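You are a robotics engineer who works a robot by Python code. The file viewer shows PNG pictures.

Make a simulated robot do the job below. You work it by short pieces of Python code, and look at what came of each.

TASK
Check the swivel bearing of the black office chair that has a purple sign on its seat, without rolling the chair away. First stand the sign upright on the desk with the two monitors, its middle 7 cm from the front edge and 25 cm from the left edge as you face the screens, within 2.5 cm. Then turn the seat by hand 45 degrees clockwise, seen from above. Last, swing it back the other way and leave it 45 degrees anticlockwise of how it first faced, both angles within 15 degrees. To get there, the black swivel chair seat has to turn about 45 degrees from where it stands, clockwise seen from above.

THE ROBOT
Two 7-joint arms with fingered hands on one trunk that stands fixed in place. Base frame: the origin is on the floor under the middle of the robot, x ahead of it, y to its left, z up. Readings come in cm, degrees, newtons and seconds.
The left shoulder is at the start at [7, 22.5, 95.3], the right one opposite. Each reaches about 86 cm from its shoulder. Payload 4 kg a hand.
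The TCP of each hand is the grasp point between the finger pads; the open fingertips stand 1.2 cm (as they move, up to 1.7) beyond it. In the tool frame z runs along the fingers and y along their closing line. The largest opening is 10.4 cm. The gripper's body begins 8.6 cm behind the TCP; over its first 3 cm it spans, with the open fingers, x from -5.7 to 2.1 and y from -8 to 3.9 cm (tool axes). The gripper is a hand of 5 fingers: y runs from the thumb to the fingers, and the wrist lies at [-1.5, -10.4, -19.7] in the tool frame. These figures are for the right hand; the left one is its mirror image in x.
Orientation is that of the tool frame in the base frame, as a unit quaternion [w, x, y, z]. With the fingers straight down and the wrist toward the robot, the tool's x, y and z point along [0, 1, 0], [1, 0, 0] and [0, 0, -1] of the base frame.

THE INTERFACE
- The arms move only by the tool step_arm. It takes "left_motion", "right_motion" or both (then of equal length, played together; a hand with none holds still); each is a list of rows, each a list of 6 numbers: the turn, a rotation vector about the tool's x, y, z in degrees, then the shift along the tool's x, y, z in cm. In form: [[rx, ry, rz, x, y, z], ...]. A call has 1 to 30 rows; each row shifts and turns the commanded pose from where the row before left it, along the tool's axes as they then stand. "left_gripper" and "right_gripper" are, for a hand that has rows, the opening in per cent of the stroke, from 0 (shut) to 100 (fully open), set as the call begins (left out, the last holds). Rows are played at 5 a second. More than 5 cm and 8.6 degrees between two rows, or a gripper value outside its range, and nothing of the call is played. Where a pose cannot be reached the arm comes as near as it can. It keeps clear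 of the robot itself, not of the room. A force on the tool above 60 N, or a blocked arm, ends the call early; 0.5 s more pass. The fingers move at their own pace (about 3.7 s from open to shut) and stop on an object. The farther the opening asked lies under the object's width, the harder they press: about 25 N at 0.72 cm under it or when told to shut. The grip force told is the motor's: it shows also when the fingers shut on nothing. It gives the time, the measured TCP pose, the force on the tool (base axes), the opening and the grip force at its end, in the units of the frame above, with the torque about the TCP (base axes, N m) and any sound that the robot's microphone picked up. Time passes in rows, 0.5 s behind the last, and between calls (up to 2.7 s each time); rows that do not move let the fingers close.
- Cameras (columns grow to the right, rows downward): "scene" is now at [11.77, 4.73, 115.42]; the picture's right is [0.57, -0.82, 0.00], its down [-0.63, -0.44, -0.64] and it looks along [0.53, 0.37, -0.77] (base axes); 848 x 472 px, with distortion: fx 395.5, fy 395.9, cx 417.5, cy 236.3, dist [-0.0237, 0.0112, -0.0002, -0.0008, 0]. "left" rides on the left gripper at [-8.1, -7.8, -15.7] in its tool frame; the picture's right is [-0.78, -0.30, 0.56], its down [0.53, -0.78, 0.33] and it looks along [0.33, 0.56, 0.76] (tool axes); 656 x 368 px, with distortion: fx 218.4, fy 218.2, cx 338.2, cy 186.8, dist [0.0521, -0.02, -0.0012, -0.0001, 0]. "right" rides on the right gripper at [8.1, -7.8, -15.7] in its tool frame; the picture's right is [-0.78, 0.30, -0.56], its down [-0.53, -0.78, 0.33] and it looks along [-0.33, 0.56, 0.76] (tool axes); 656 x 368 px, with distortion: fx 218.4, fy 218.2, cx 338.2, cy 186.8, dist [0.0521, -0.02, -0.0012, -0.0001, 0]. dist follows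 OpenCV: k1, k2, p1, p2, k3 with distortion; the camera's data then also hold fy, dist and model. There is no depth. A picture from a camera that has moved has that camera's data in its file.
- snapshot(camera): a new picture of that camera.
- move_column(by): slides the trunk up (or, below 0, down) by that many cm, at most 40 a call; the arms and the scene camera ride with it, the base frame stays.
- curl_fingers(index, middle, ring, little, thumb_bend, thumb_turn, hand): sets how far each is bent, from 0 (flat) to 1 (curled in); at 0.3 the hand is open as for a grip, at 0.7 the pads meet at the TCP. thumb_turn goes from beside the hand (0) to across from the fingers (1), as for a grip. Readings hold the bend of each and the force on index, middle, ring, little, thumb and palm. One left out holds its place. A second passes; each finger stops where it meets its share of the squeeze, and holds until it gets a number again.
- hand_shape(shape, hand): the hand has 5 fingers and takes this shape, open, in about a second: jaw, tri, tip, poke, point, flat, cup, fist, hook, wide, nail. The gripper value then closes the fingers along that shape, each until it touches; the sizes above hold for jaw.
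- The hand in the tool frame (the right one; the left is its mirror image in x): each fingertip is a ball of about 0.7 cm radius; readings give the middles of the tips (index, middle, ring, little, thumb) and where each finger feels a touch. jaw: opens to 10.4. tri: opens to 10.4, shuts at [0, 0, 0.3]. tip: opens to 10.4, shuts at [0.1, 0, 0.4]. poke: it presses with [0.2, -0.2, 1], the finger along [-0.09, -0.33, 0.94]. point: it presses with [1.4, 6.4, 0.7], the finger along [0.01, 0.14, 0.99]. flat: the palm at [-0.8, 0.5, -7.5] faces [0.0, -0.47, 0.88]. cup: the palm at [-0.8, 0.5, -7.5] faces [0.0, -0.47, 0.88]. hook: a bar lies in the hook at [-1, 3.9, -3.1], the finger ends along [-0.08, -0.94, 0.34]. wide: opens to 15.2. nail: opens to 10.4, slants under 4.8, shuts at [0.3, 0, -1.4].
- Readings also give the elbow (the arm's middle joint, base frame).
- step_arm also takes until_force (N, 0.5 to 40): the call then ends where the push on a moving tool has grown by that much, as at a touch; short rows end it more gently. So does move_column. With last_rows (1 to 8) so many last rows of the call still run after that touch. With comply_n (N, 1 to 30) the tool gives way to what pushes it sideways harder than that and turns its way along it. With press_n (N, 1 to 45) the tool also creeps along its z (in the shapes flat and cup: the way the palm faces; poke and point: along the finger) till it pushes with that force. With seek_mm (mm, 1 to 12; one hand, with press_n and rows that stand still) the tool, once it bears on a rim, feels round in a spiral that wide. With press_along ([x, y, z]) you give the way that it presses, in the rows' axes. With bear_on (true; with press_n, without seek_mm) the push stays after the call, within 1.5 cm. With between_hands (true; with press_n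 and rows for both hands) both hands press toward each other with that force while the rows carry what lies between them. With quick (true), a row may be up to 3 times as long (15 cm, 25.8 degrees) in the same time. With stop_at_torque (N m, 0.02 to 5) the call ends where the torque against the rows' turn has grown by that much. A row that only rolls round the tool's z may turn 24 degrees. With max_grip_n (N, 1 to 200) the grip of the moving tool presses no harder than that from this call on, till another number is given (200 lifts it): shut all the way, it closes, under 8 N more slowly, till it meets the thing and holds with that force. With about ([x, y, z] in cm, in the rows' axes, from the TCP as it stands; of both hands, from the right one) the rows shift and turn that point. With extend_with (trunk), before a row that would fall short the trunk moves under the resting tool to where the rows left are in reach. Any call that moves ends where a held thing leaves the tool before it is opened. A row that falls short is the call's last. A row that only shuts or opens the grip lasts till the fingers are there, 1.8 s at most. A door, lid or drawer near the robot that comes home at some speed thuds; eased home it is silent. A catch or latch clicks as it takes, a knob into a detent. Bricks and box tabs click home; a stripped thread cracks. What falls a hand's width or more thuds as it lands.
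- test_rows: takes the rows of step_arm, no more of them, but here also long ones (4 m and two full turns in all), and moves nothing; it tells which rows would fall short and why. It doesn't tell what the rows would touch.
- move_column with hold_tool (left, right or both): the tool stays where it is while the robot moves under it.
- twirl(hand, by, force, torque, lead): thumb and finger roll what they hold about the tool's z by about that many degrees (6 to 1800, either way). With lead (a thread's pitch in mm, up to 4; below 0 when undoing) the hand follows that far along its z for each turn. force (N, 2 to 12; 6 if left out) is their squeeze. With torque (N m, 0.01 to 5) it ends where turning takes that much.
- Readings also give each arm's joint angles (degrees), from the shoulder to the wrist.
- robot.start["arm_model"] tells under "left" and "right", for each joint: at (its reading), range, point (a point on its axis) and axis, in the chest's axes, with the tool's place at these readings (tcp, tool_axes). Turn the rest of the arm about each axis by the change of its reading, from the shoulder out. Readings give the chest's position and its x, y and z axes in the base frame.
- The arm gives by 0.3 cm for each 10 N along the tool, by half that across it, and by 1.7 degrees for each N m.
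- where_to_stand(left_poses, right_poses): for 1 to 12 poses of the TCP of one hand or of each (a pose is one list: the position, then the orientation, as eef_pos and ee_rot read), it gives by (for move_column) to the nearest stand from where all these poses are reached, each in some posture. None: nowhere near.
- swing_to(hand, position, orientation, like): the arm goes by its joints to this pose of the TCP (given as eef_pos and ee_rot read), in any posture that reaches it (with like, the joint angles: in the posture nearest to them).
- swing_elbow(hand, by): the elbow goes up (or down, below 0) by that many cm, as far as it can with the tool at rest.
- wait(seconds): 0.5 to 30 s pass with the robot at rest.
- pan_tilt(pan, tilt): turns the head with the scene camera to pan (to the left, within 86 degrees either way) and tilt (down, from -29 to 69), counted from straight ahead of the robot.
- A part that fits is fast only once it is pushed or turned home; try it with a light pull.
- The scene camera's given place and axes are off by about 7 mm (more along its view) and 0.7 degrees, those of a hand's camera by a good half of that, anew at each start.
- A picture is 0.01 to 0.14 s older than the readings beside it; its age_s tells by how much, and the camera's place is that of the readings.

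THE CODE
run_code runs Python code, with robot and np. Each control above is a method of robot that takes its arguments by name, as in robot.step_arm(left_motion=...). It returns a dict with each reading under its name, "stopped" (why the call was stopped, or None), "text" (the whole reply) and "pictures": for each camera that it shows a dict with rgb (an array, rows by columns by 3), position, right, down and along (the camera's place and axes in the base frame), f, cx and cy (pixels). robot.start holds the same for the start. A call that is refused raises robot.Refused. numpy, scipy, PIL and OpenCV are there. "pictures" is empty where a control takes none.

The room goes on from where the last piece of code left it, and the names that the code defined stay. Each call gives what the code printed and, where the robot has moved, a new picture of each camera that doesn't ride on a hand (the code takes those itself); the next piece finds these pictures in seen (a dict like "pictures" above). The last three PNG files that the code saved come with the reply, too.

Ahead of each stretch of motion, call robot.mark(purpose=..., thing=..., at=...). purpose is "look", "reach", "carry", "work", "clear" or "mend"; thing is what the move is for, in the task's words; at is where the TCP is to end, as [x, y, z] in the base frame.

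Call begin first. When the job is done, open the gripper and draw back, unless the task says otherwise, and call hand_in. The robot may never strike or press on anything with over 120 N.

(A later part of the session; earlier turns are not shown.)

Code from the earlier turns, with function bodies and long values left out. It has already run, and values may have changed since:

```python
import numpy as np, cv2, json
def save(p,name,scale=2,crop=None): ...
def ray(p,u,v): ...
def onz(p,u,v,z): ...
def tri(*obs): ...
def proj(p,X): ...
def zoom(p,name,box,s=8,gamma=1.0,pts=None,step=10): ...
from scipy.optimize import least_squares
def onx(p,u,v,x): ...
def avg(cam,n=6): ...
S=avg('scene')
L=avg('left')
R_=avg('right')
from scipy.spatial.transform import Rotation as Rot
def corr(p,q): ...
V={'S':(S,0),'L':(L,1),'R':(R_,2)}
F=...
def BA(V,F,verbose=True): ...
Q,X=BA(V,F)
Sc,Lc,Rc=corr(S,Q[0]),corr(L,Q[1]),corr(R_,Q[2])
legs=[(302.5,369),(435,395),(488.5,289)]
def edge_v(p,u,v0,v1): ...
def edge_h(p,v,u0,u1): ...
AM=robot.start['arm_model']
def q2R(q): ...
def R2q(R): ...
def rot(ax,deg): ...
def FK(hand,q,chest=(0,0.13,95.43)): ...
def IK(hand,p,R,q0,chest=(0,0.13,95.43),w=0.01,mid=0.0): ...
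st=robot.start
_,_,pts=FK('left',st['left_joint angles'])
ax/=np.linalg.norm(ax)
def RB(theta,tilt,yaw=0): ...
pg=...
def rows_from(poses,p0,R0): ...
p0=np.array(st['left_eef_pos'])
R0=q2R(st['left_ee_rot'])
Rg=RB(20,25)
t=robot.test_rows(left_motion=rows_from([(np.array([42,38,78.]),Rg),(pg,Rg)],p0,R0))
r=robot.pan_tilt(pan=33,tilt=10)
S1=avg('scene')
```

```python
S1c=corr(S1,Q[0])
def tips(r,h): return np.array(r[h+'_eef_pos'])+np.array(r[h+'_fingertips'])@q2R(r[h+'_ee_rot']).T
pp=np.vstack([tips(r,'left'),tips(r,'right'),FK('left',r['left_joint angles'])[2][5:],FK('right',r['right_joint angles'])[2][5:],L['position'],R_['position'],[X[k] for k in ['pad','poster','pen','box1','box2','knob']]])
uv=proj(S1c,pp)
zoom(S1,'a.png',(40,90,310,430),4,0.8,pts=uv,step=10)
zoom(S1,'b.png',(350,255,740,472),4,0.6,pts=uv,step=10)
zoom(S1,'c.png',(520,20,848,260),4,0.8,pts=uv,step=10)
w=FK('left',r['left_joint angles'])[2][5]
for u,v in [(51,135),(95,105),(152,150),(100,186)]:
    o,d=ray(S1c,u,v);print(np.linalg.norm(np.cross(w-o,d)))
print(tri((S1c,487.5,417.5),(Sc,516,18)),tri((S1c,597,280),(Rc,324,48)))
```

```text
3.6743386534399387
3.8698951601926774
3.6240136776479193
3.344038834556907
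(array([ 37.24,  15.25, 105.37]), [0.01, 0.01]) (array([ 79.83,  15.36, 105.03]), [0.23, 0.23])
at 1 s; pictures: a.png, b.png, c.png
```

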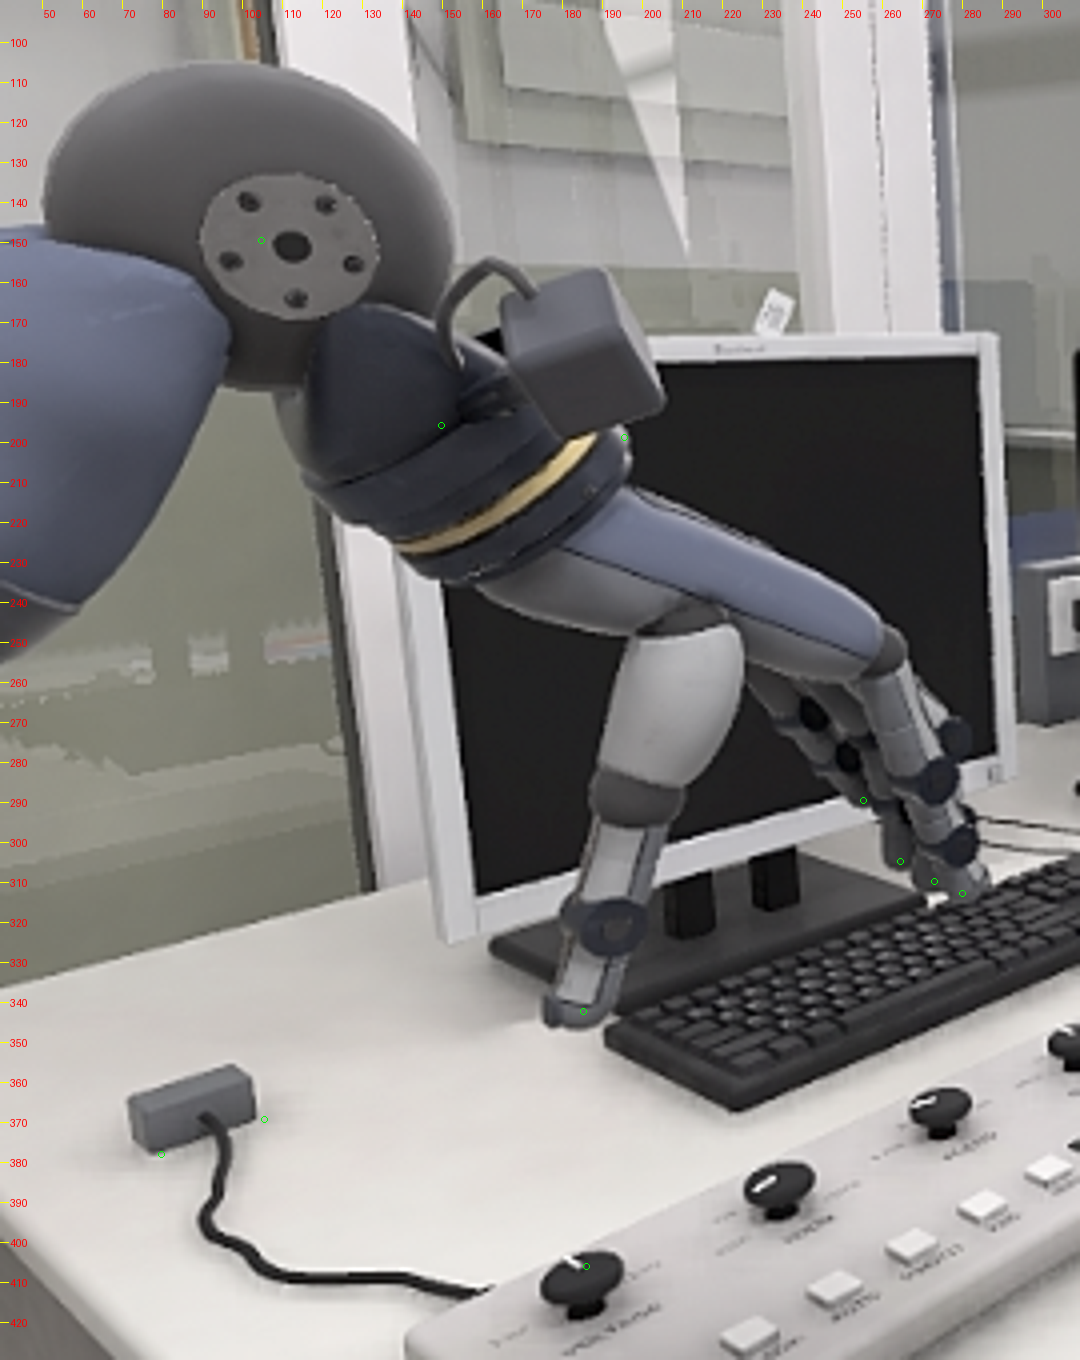

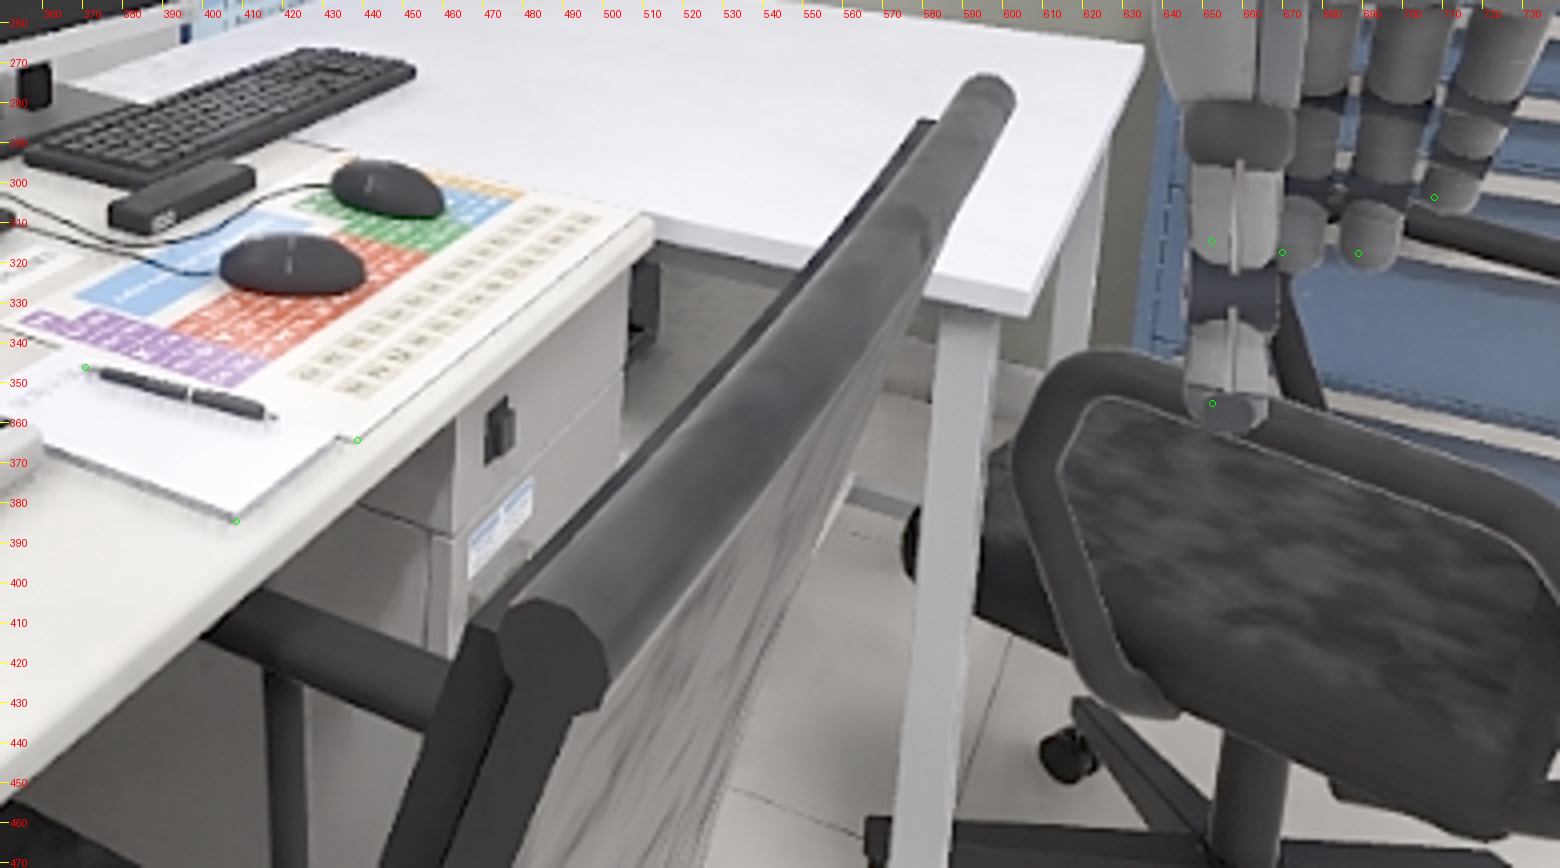

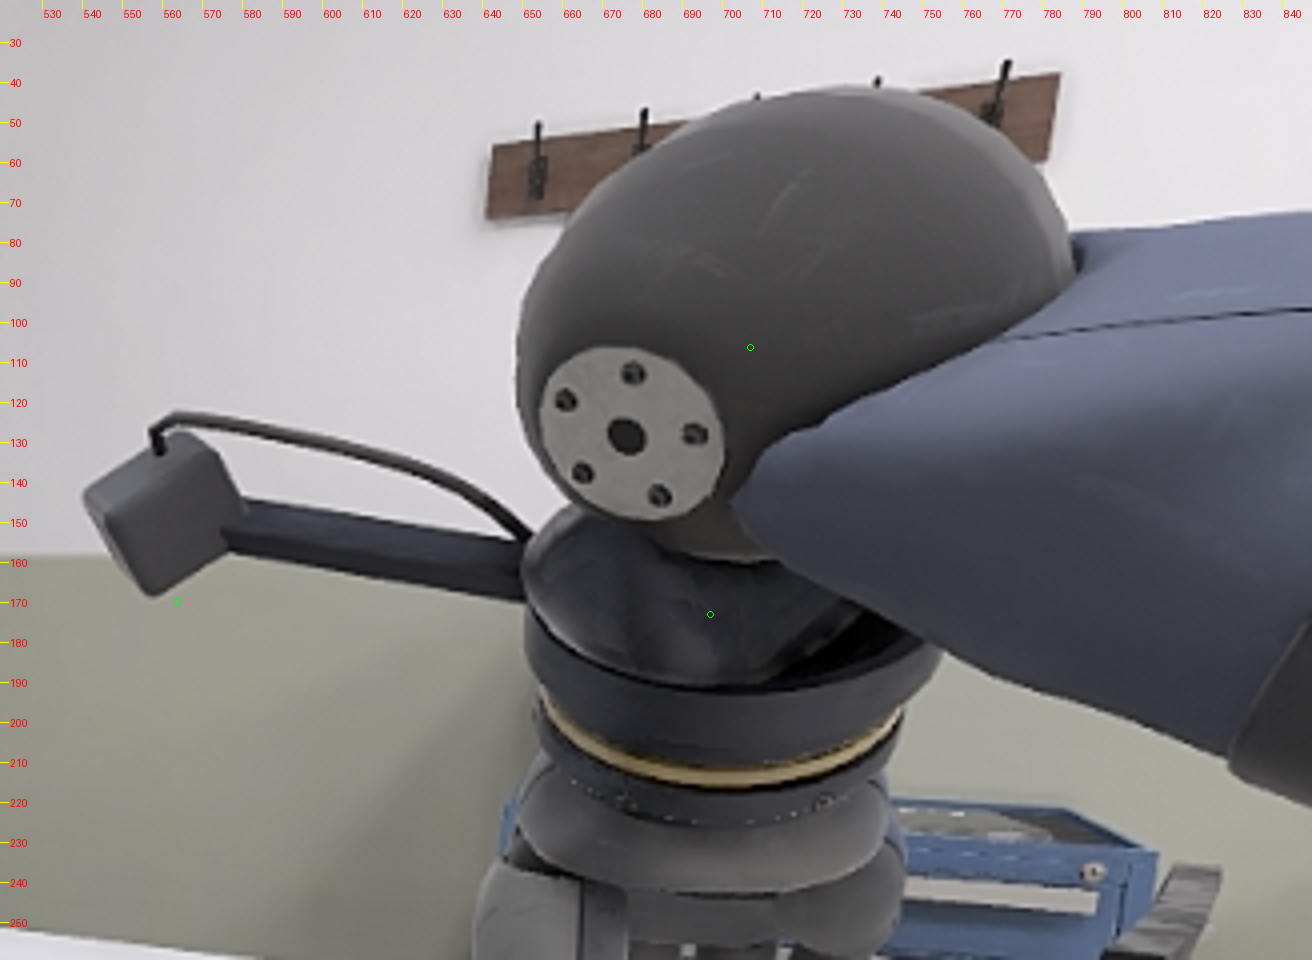

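```python
V['T']=(S1,0)
for k,uv_ in {'pad':(408.5,384),'poster':(436.5,364.3),'pen':(370.5,346),'box1':(103.5,368.6),'box2':(77.5,377.6),'knob':(184.8,405.7)}.items(): F[k][0]['T']=uv_
tl,tr=tips(r,'left'),tips(r,'right')
F['bar']=({'T':(487.5,417.5),'S':(516,17)},None)
F['cush']=({'T':(466.5,410),'S':(492.7,18.5)},None)
F['cushR']=({'T':(579,284.5),'R':(306,44.5)},None)
F2=dict(F)
F2['rt']=({'T':(656,354)},tr[4]);F2['rr']=({'T':(691,316)},tr[2]);F2['lt']=({'T':(184,341)},tl[4])
_tri=tri
def tri(*obs):
    if len(obs)==1:
        o,d=ray(*obs[0]);return o+50*d,[0]
    return _tri(*obs)
Q,X=BA(V,F2)
Sc,Lc,Rc,S1c=corr(S,Q[0]),corr(L,Q[1]),corr(R_,Q[2]),corr(S1,Q[0])
for z in [8,9,10]:
    pts=np.array([onz(Sc,u,v,z) for u,v in legs])[:,:2]
    f=lambda q: np.concatenate([q[:2]+q[2]*np.array([np.cos(q[3]+i*2*np.pi/5),np.sin(q[3]+i*2*np.pi/5)])-pts[i] for i in range(3)])
    print(z,least_squares(f,[55,47,30,3.1]).x)
print('S front',np.array([onx(Sc,u,v,37.4)[1:] for u,v in [(493,19),(459,100),(433,165),(416,230),(401,272),(389,320)]]))
for x in [38,39,40]: print(x,'L front',np.array([onx(Lc,u,v,x)[1:] for u,v in [(655,111),(620,141),(570,175),(548,197),(538,215)]]).ravel())
print('L right edge',np.array([onx(Lc,u,v,79.5)[1:] for u,v in [(424,16),(429,76),(429.5,110),(431,129)]]).ravel())
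print('R right edge',np.array([onx(Rc,u,v,79.5)[1:] for u,v in [(306,44.5),(270,77),(240,104),(210,135),(193,158)]]).ravel())
print('gap bottom',np.array([onz(Lc,u,v,48)[:2] for u,v in [(444,139),(470,158),(495,187),(518,224)]]).ravel())
```

```text
[[-0.03  0.04  0.42  0.53 -0.4  -0.55]
 [-0.06  0.09 -0.84  0.02  0.1  -0.28]
 [-0.09  0.04  0.05  0.09  0.37  0.03]] desk z 76.6665488152091 0.3377766385219321 cost 19.01913027196054
TL [39.59 33.81 60.68] [0.24 0.24 0.38]
TR [50.4  33.84 60.92] [0.29 0.23 0.37]
BL [39.69 31.88 50.13] [0.25 0.23 0.43]
wTL [45.57 33.51 59.99] [0.27 0.24 0.38]
wTR [50.05 33.67 59.69] [0.28 0.24 0.38]
foot [39.4  36.75 50.36] [0.27 0.25 0.46]
deskc [33.28 47.7  76.23] [0.21 0.27 0.3 ]
deskb [32.76 47.62 74.74] [0.22 0.27 0.31]
pad [77.93 50.15 76.69] [0.4  0.28 0.33]
poster [89.27 49.37 76.63] [0.48 0.29 0.34]
pen [85.37 66.92 78.11] [0.61 0.46 0.41]
pen2 [85.44 53.41 78.92] [0.58 0.36 0.4 ]
box1 [ 43.85 111.05  76.68] [0.31 0.7  0.36]
box2 [ 39.14 111.09  76.66] [0.28 0.69 0.36]
knob [43.49 73.2  81.52] [0.28 0.46 0.32]
cable [ 32.38 129.09  11.65] [0.43 1.44 1.33]
leg1 [140.71  22.58   0.02] [0.7  0.39 0.2 ]
leg2 [141.05  26.14  -0.03] [0.71 0.4  0.2 ]
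t1 [111.16 -34.04  -0.03] [0.47 0.37 0.2 ]
t2 [171.55 -34.01   0.02] [0.8  0.45 0.2 ]
c2 [156.75 -28.27   8.72] [2.07 0.65 1.61]
arm1 [85.16 36.52 63.41] [0.5  0.26 0.52]
arm2 [89.33 36.3  64.3 ] [0.56 0.28 0.54]
bar [ 36.79  15.1  105.43] [0.38 0.19 0.22]
cush [ 38.12  17.3  104.45] [0.4  0.22 0.23]
cushR [ 79.3   17.71 103.99] [0.65 0.18 0.27]
rt [ 51.81   5.94 106.43] [0.24 0.15 0.15]
rr [ 63.58   3.22 106.74] [0.24 0.15 0.15]
lt [ 33.14  48.32 103.72] [0.18 0.23 0.16]
8 [59.83 49.91 31.93  2.95]
9 [59.38 49.49 31.63  2.95]
10 [58.93 49.07 31.34  2.95]
S front [[ 16.92 104.72]
 [ 18.94  98.14]
 [ 21.18  90.45]
 [ 23.24  79.58]
 [ 25.91  68.76]
 [ 29.3   51.1 ]]
38 L front [23.22 95.28 24.69 92.22 28.03 88.99 29.3  83.43 29.35 73.97]
39 L front [20.84 91.7  22.52 88.21 26.34 84.51 27.8  78.16 27.85 67.34]
40 L front [18.46 88.13 20.36 84.2  24.65 80.04 26.29 72.89 26.35 60.72]
L right edge [22.58 86.58 25.13 71.88 27.93 60.06 29.65 51.06]
R right edge [ 17.73 103.87  20.07  95.62  22.77  85.89  26.47  70.15  29.31  53.88]
gap bottom [75.15 28.12 64.25 26.11 52.82 26.34 41.87 28.11]
at 1 s; pictures: none, as the robot has not moved
```

```python
from scipy.spatial.transform import Slerp
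from scipy.interpolate import CubicSpline
last=r
CMD={h:(np.array(st[h+'_eef_pos']),q2R(st[h+'_ee_rot'])) for h in ['left','right']}
def ease(n,a=0.25):
    t=(np.arange(n)+0.5)/n;v=np.minimum(1,np.minimum(t,1-t)/a);return np.cumsum(v)/v.sum()
def path(h,ps,R1,n,rot_span=(0,1),a=0.25):
    p0,R0=CMD[h];ps=np.vstack([p0,ps]);d=np.r_[0,np.cumsum(np.linalg.norm(np.diff(ps,axis=0),axis=1))];d/=d[-1]
    cs=CubicSpline(d,ps,bc_type='natural');sl=Slerp([0,1],Rot.from_matrix([R0,R1]))
    return [(cs(s),sl(np.clip((s-rot_span[0])/(rot_span[1]-rot_span[0]),0,1)).as_matrix()) for s in ease(n,a)]
def show(r,h='left'):
    print('stopped',r['stopped'],'t',r['time_s'],'chest',r['chest position'])
    for k in ['eef_pos','ee_rot','contact_force','torque','grip_width','grasp_force','finger forces','joint angles','elbow']: print(' ',k,r[h+'_'+k])
    print('  err',np.array(r[h+'_eef_pos'])-CMD[h][0],np.degrees(Rot.from_matrix(q2R(r[h+'_ee_rot'])@CMD[h][1].T).as_rotvec()))
def check(h,poses):
    rows=rows_from(poses,*CMD[h]);a=np.array(rows)
    print('max',np.linalg.norm(a[:,:3],axis=1).max().round(1),np.linalg.norm(a[:,3:],axis=1).max().round(1))
    t=robot.test_rows(**{h+'_motion':rows})['text'];print(t);return 'every row is in reach' in t
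def go(h,poses,grip=None,**kw):
    global last
    a={h+'_motion':rows_from(poses,*CMD[h])}
    if grip is not None:a[h+'_gripper']=grip
    last=robot.step_arm(**a,**kw)
    CMD[h]=poses[-1] if not last['stopped'] else (np.array(last[h+'_eef_pos']),q2R(last[h+'_ee_rot']))
    show(last,h);return last
Rg=RB(18,24,-5);pg=np.array([44.7,33.5,58.6])
print('wrist',pg+Rg@[1.5,-10.4,-19.7],'j7',pg+Rg@[1.5,-7.1,-15.3],'cam',pg+Rg@[-8.8,-8.9,-17.2],'body',pg+Rg@[5.7,3.9,-8.6])
ps=path('left',[[43.8,37.5,81],[44.7,34.8,68]],Rg,20,rot_span=(0,0.8))
if check('left',ps):
    robot.mark(purpose='reach',thing='purple sign',at=list(pg))
    robot.pan_tilt(pan=34.9,tilt=50)
    go('left',ps,grip=45)
    S2=corr(avg('scene',3),Q[0]);L2=corr(avg('left',3),Q[1]);R2=corr(avg('right',3),Q[2])
    sp=[X[k] for k in ['TL','TR','BL','foot']]+list(tips(last,'left'))
    zoom(L2,'a.png',(0,0,656,368),2,0.6,pts=proj(L2,sp),step=40);zoom(R2,'b.png',(0,0,656,368),2,0.6,pts=proj(R2,sp),step=40)
```

```text
wrist [34.96 29.82 78.35] j7 [36.91 31.55 73.51] cam [45.52 30.92 79.7 ] body [36.5  39.66 62.66]
max 7.7 2.6
every row is in reach
left fingertips at the last pose, as now bent (base frame): [[45.9, 40.2, 66.1], [44.4, 40.2, 65.3], [42.6, 40.4, 65.0], [40.5, 40.6, 66.1], [44.3, 29.1, 69.6]]
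stopped None t 7.2 chest [0.02, 0.12, 95.47]
  eef_pos [44.81, 34.83, 67.86]
  ee_rot [0.201, 0.011, 0.966, -0.161]
  contact_force [-0.4, -0.8, 0.7]
  torque [0.01, 0.03, 0.03]
  grip_width 4.66
  grasp_force 0.0
  finger forces [0.1, 0.0, 0.0, 0.0, 0.0, 0.0]
  joint angles [-45.4, 116.6, 19.7, 131.1, 54.2, -65.0, 169.3]
  elbow [19.47, 51.78, 105.17]
  err [ 0.11  0.03 -0.14] [ 0.11 -0.32 -0.08]
at 7 s; pictures: scene, a.png, b.png
```

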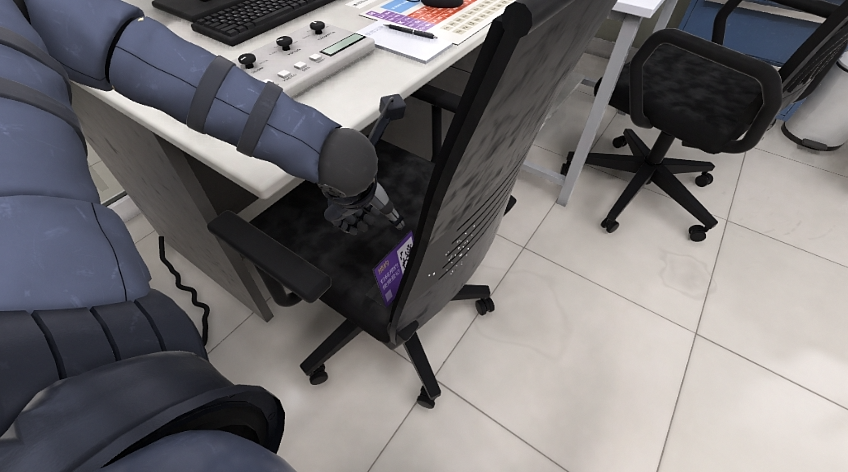

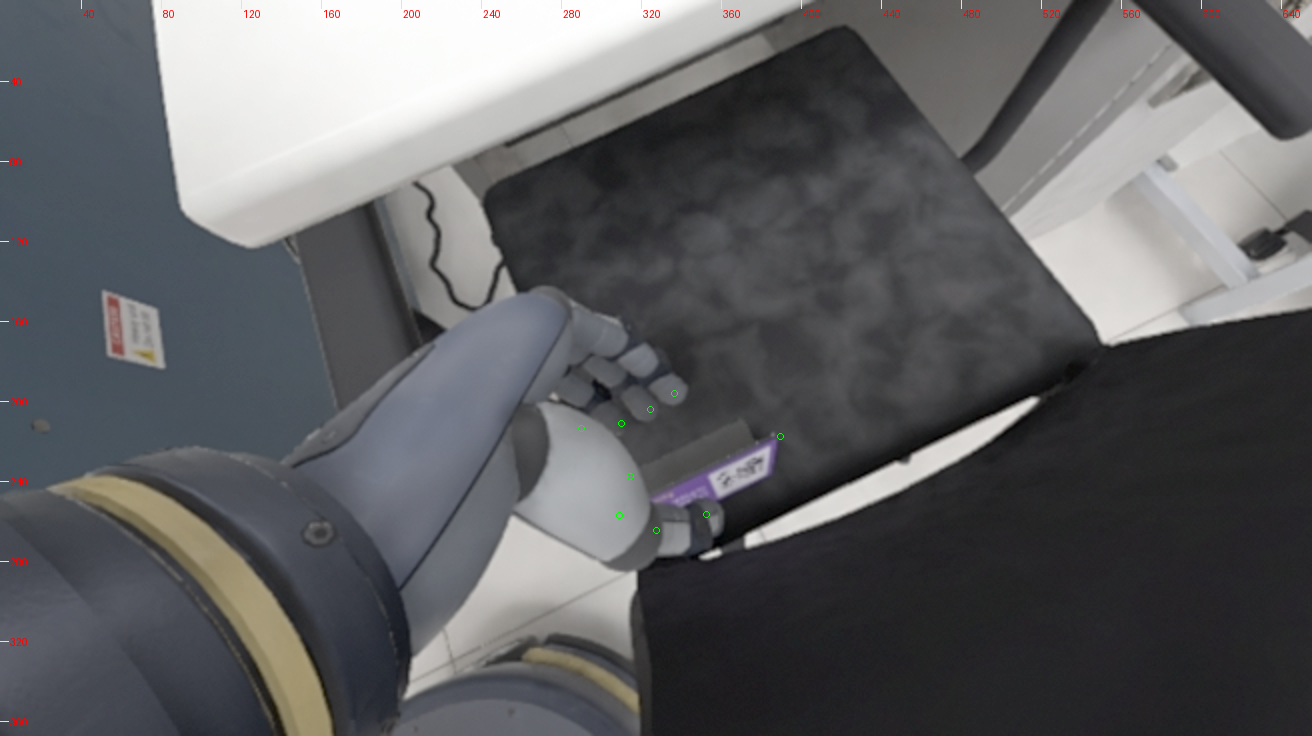

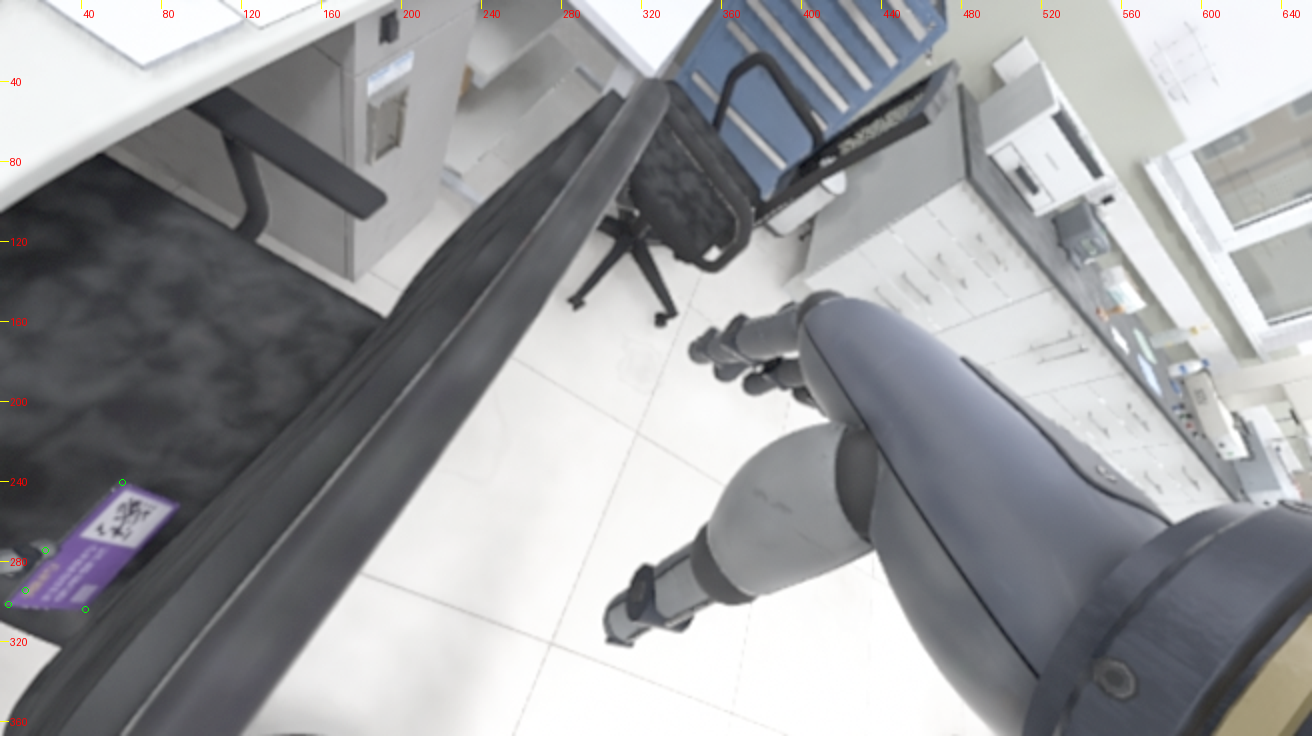

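```python
ps=path('left',[pg],Rg,10)
if check('left',ps):
    go('left',ps,until_force=8)
    S3=corr(avg('scene',3),Q[0]);L3=corr(avg('left',3),Q[1]);R3=corr(avg('right',3),Q[2])
    sp=[X[k] for k in ['TL','TR','BL','foot']]+list(tips(last,'left'));print(tips(last,'left'))
    zoom(L3,'a.png',(0,0,656,368),2,0.6,pts=proj(L3,sp),step=40);zoom(S3,'b.png',(280,140,460,340),5,0.6,pts=proj(S3,sp),step=20)
```

```text
max 0.0 1.2
left hand would fall short: row 6, 7, 8, 9 (row 6: joint 1, 7 at its end (1 is at the shoulder); short by 0.5 cm and 0.0 degrees; another posture of the arm reaches the last pose; with extend_with the robot looks for a place from which the rows are in reach)
left fingertips at the last pose, as now bent (base frame): [[45.7, 36.2, 57.5], [44.1, 36.3, 56.8], [42.5, 36.3, 56.5], [40.5, 36.8, 56.9], [44.6, 30.5, 59.2]]
at 7 s; pictures: scene
```

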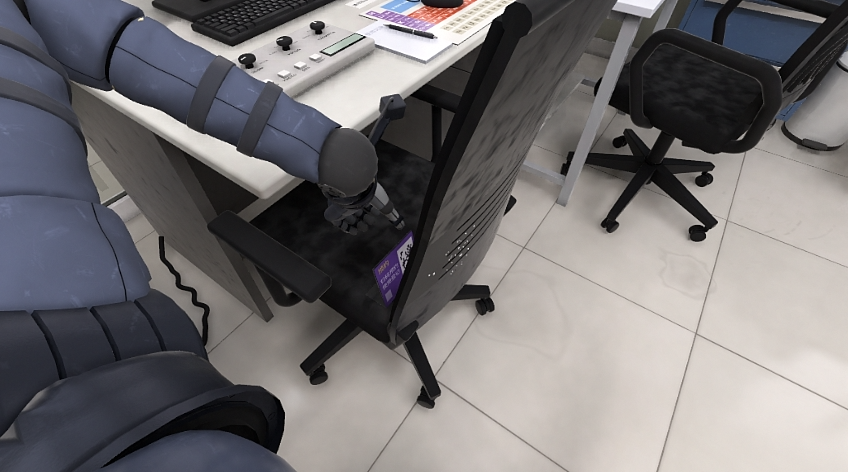

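```python
def manifold(h,p,R,q0,chest,zs):
    out=[];q=np.array(q0,float)
    for z in zs:
        def f(q):
            pp,RR,pts=FK(h,q,chest)
            return np.concatenate([pp-p,20*Rot.from_matrix(RR.T@R).as_rotvec(),[0.3*(pts[3][2]-z)]])
        r=least_squares(f,q);q=r.x;out.append(q);print(z,q.round(0),FK(h,q,chest)[2][3].round(0),round(r.cost,2))
    return out
q0=last['left_joint angles']
manifold('left',*CMD['left'],q0,(0,.13,95.45),range(105,70,-5));print()
manifold('left',pg,Rg,q0,(0,.13,95.45),range(105,65,-5))
```

```text
105 [-46. 117.  20. 131.  55. -65. 169.] [ 19.  52. 105.] 0.0
100 [-59. 108.  38. 131.  53. -74. 163.] [ 17.  54. 100.] 0.0
95 [-89. 102.  72. 131.  50. -82. 156.] [16. 54. 95.] 0.0
90 [-132.  103.  119.  131.   47.  -89.  150.] [14. 54. 90.] 0.0
85 [-156.  110.  148.  131.   43.  -96.  143.] [13. 53. 85.] 0.0
80 [-167.  119.  162.  131.   38. -103.  135.] [13. 51. 80.] 0.0
75 [-171.  129.  171.  131.   31. -109.  125.] [12. 48. 75.] 0.0

105 [-63. 137.  13. 124.  39. -51. 198.] [ 30.  45. 105.] 0.0
100 [-71. 123.  28. 124.  40. -62. 183.] [ 25.  50. 100.] 0.0
95 [-87. 113.  50. 124.  39. -70. 173.] [22. 52. 95.] 0.0
90 [-115.  109.   82.  124.   36.  -77.  163.] [18. 53. 90.] 0.0
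85 [-146.  111.  118.  124.   32.  -83.  154.] [15. 53. 85.] 0.0
80 [-166.  118.  143.  124.   28.  -89.  144.] [13. 51. 80.] 0.0
75 [-176.  127.  158.  124.   22.  -94.  133.] [10. 48. 75.] 0.0
70 [-181.  140.  170.  124.   15.  -98.  120.] [ 8. 44. 70.] 0.0
at 7 s; pictures: none, as the robot has not moved
```

```python
def column(by,**kw):
    global last
    z0=last['chest position'][2]
    last=robot.move_column(by=by,**kw)
    dz=last['chest position'][2]-z0
    for h in CMD:
        if kw.get('hold_tool') not in (h,'both'): CMD[h]=(CMD[h][0]+[0,0,by if not last['stopped'] else dz],CMD[h][1])
    show(last);return last
column(-6.5,until_force=8)
ps=path('left',[pg],Rg,5)
if not last['stopped'] and check('left',ps):
    go('left',ps,until_force=8)
S3=corr(avg('scene',3),Q[0]);L3=corr(avg('left',3),Q[1]);R3=corr(avg('right',3),Q[2])
sp=[X[k] for k in ['TL','TR','BL','foot']]+list(tips(last,'left'));print(tips(last,'left'))
zoom(L3,'a.png',(0,0,656,368),2,0.6,pts=proj(L3,sp),step=40);zoom(S3,'b.png',(280,120,460,320),5,0.6,pts=proj(S3,sp),step=20)
```

```text
stopped None t 12.0 chest [0.1, 0.05, 88.97]
  eef_pos [44.66, 34.77, 61.4]
  ee_rot [0.201, 0.011, 0.966, -0.161]
  contact_force [0.4, 0.4, -0.3]
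  torque [-0.03, 0.0, 0.01]
  grip_width 4.66
  grasp_force 0.2
  finger forces [0.0, 0.0, 0.0, 0.0, 0.1, 0.0]
  joint angles [-45.6, 116.8, 19.6, 131.0, 54.0, -64.7, 169.5]
  elbow [19.48, 51.29, 98.4]
  err [-0.04 -0.03 -0.1 ] [ 0.11 -0.32 -0.08]
max 0.0 0.8
every row is in reach
left fingertips at the last pose, as now bent (base frame): [[45.7, 36.3, 57.5], [44.1, 36.3, 56.8], [42.5, 36.3, 56.5], [40.5, 36.9, 57.0], [44.6, 30.5, 59.2]]
stopped None t 13.9 chest [0.02, -0.09, 88.9]
  eef_pos [44.74, 33.6, 58.46]
  ee_rot [0.201, 0.011, 0.966, -0.161]
  contact_force [0.4, -0.9, -0.1]
  torque [0.02, 0.0, 0.05]
  grip_width 4.66
  grasp_force 0.0
  finger forces [0.0, 0.0, 0.1, 0.1, 0.0, 0.0]
  joint angles [-59.1, 115.8, 29.9, 130.0, 49.0, -67.9, 172.4]
  elbow [20.99, 51.71, 95.37]
  err [ 0.04  0.1  -0.14] [ 0.11 -0.32 -0.08]
[[45.62 36.39 57.46]
 [44.16 36.32 56.74]
 [42.47 36.41 56.42]
 [40.58 36.95 56.88]
 [44.6  30.63 59.16]]
at 14 s; pictures: scene, a.png, b.png
```

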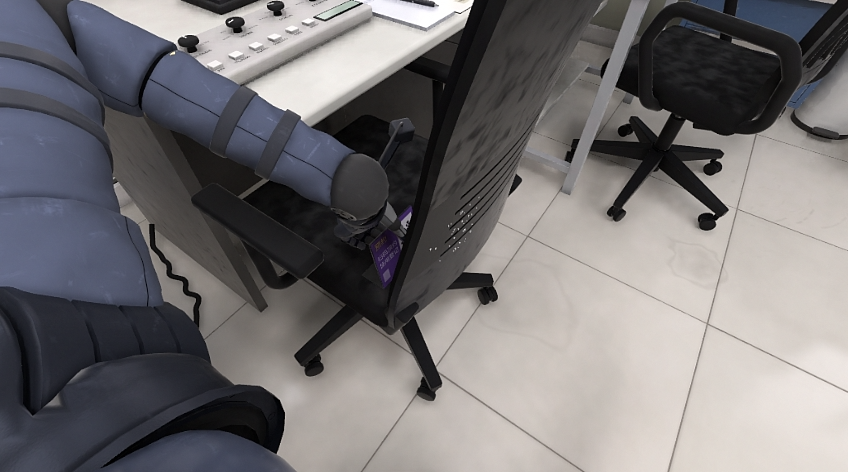

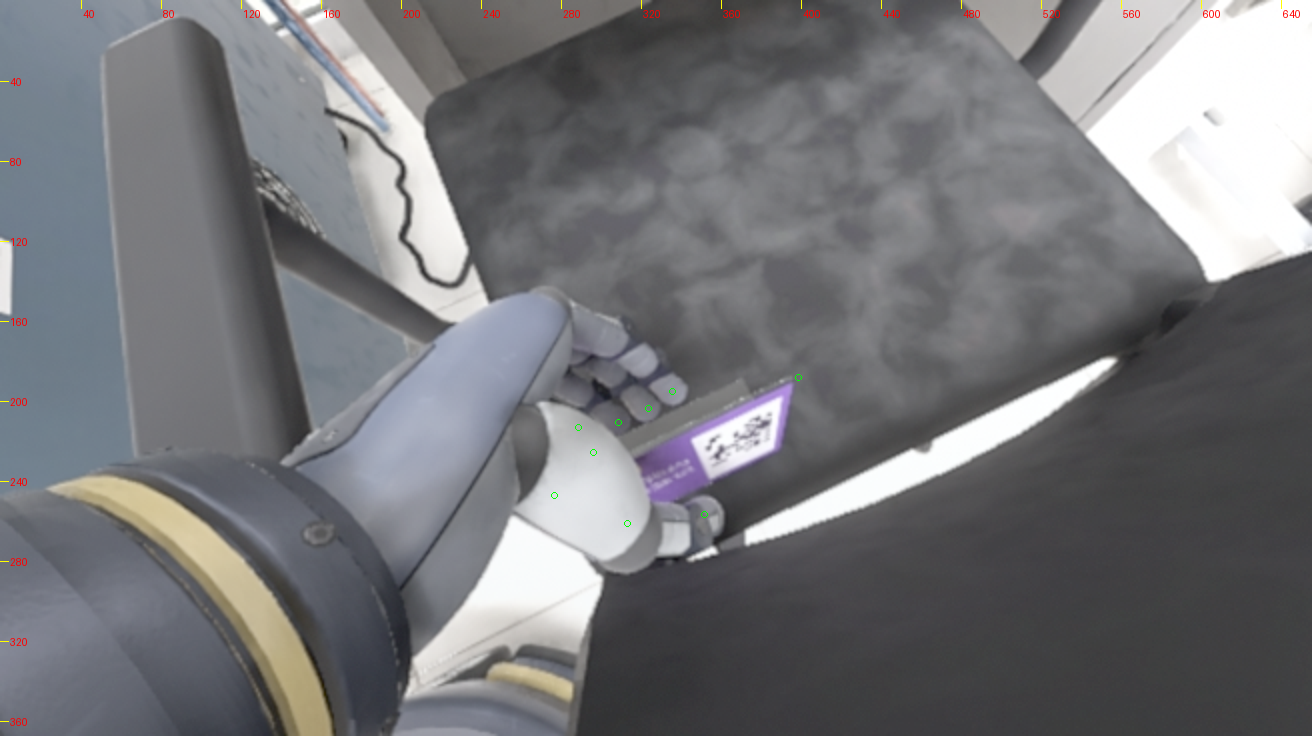

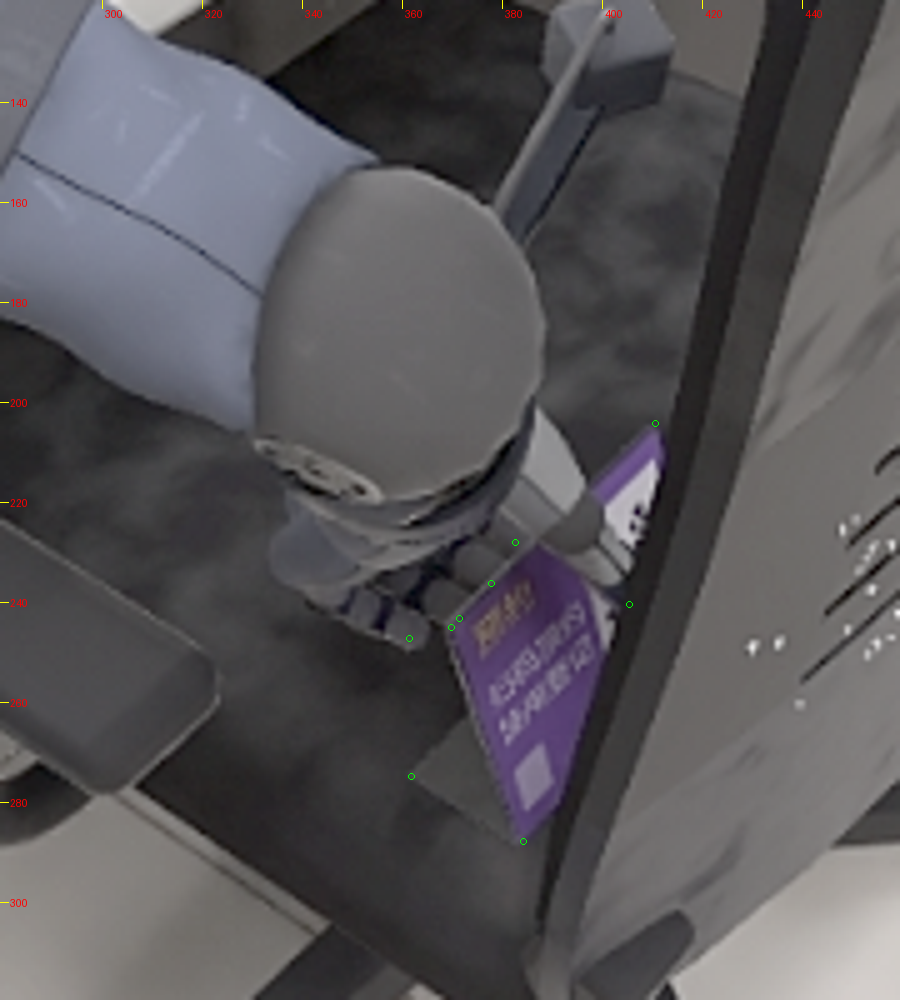

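```python
go('left',[CMD['left']]*9,grip=0,max_grip_n=12)
print(last['text'])
S4=corr(avg('scene',3),Q[0]);L4=corr(avg('left',3),Q[1])
sp=[X[k] for k in ['TL','TR','BL','foot']]+list(tips(last,'left'));print(tips(last,'left'))
zoom(L4,'a.png',(240,130,440,310),5,0.6,pts=proj(L4,sp),step=20);zoom(S4,'b.png',(280,120,460,320),5,0.6,pts=proj(S4,sp),step=20)
```

```text
stopped None t 17.5 chest [0.02, -0.09, 88.9]
  eef_pos [44.71, 33.56, 58.39]
  ee_rot [0.201, 0.012, 0.966, -0.161]
  contact_force [0.1, 0.0, 0.7]
  torque [0.06, -0.01, 0.0]
  grip_width 0.02
  grasp_force 12.3
  finger forces [8.2, 0.7, 1.9, 0.0, 10.9, 0.0]
  joint angles [-59.2, 115.8, 29.9, 130.1, 48.9, -68.0, 172.6]
  elbow [20.99, 51.71, 95.37]
  err [ 0.01  0.06 -0.21] [ 0.13 -0.34 -0.2 ]
time_s: 17.5
left_eef_pos: [44.71, 33.56, 58.39]
left_ee_rot: [0.201, 0.012, 0.966, -0.161]
left_contact_force: [0.1, 0.0, 0.7]
left_mean force: [-0.21, -0.19, -0.01]
left_torque: [0.06, -0.01, 0.0]
left_grip_width: 0.02
left_grasp_force: 12.3
left_shape: jaw
left_bend: [0.7, 0.71, 0.71, 0.72, 0.67, 1.0]
left_finger forces: [8.2, 0.7, 1.9, 0.0, 10.9, 0.0]
left_fingertips: [[-0.68, 0.22, 0.47], [1.07, 0.37, 0.3], [2.73, 0.21, 0.08], [4.18, 0.22, -1.24], [-0.02, -1.07, 0.33]]
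left_touch: [[-0.69, -0.03, 0.51], [1.12, -0.2, 0.39], [2.67, -0.35, 0.06], -, [-0.03, -0.53, 0.18]]
left_joint angles: [-59.2, 115.8, 29.9, 130.1, 48.9, -68.0, 172.6]
left_elbow: [20.99, 51.71, 95.37]
right_eef_pos: [57.73, 6.13, 100.12]
right_ee_rot: [0.0, 0.707, 0.707, 0.0]
right_contact_force: [-0.5, -0.9, 0.0]
right_mean force: [-0.05, 0.01, -0.03]
right_torque: [-0.03, 0.01, -0.03]
right_grip_width: 10.38
right_grasp_force: 0.1
right_shape: jaw
right_bend: [0.3, 0.3, 0.3, 0.3, 0.3, 0.97]
right_finger forces: [0.0, 0.0, 0.0, 0.1, 0.1, 0.1]
right_fingertips: [[0.6, 5.76, 0.32], [-1.1, 5.91, 0.34], [-2.82, 5.89, -0.03], [-4.27, 5.72, -1.93], [0.01, -5.86, 0.2]]
right_joint angles: [122.7, 0.3, -80.9, 59.4, -98.3, 95.6, -121.6]
right_elbow: [34.62, -20.91, 106.87]
left joints allow a turn about the tool's z of: [360.0, -10.0]
trunk travel left (down, up): [-38.3, 55.7]
chest position: [0.02, -0.09, 88.9]
chest axes: [[1.0, 0.0, -0.0001], [0.0, 1.0, -0.0002], [0.0001, 0.0002, 1.0]]
head pan, tilt: [34.9, 49.9]
[[45.53 33.65 58.18]
 [43.87 33.77 57.6 ]
 [42.25 33.62 57.19]
 [40.41 33.99 57.76]
 [44.76 32.44 58.44]]
at 18 s; pictures: scene, a.png, b.png
```

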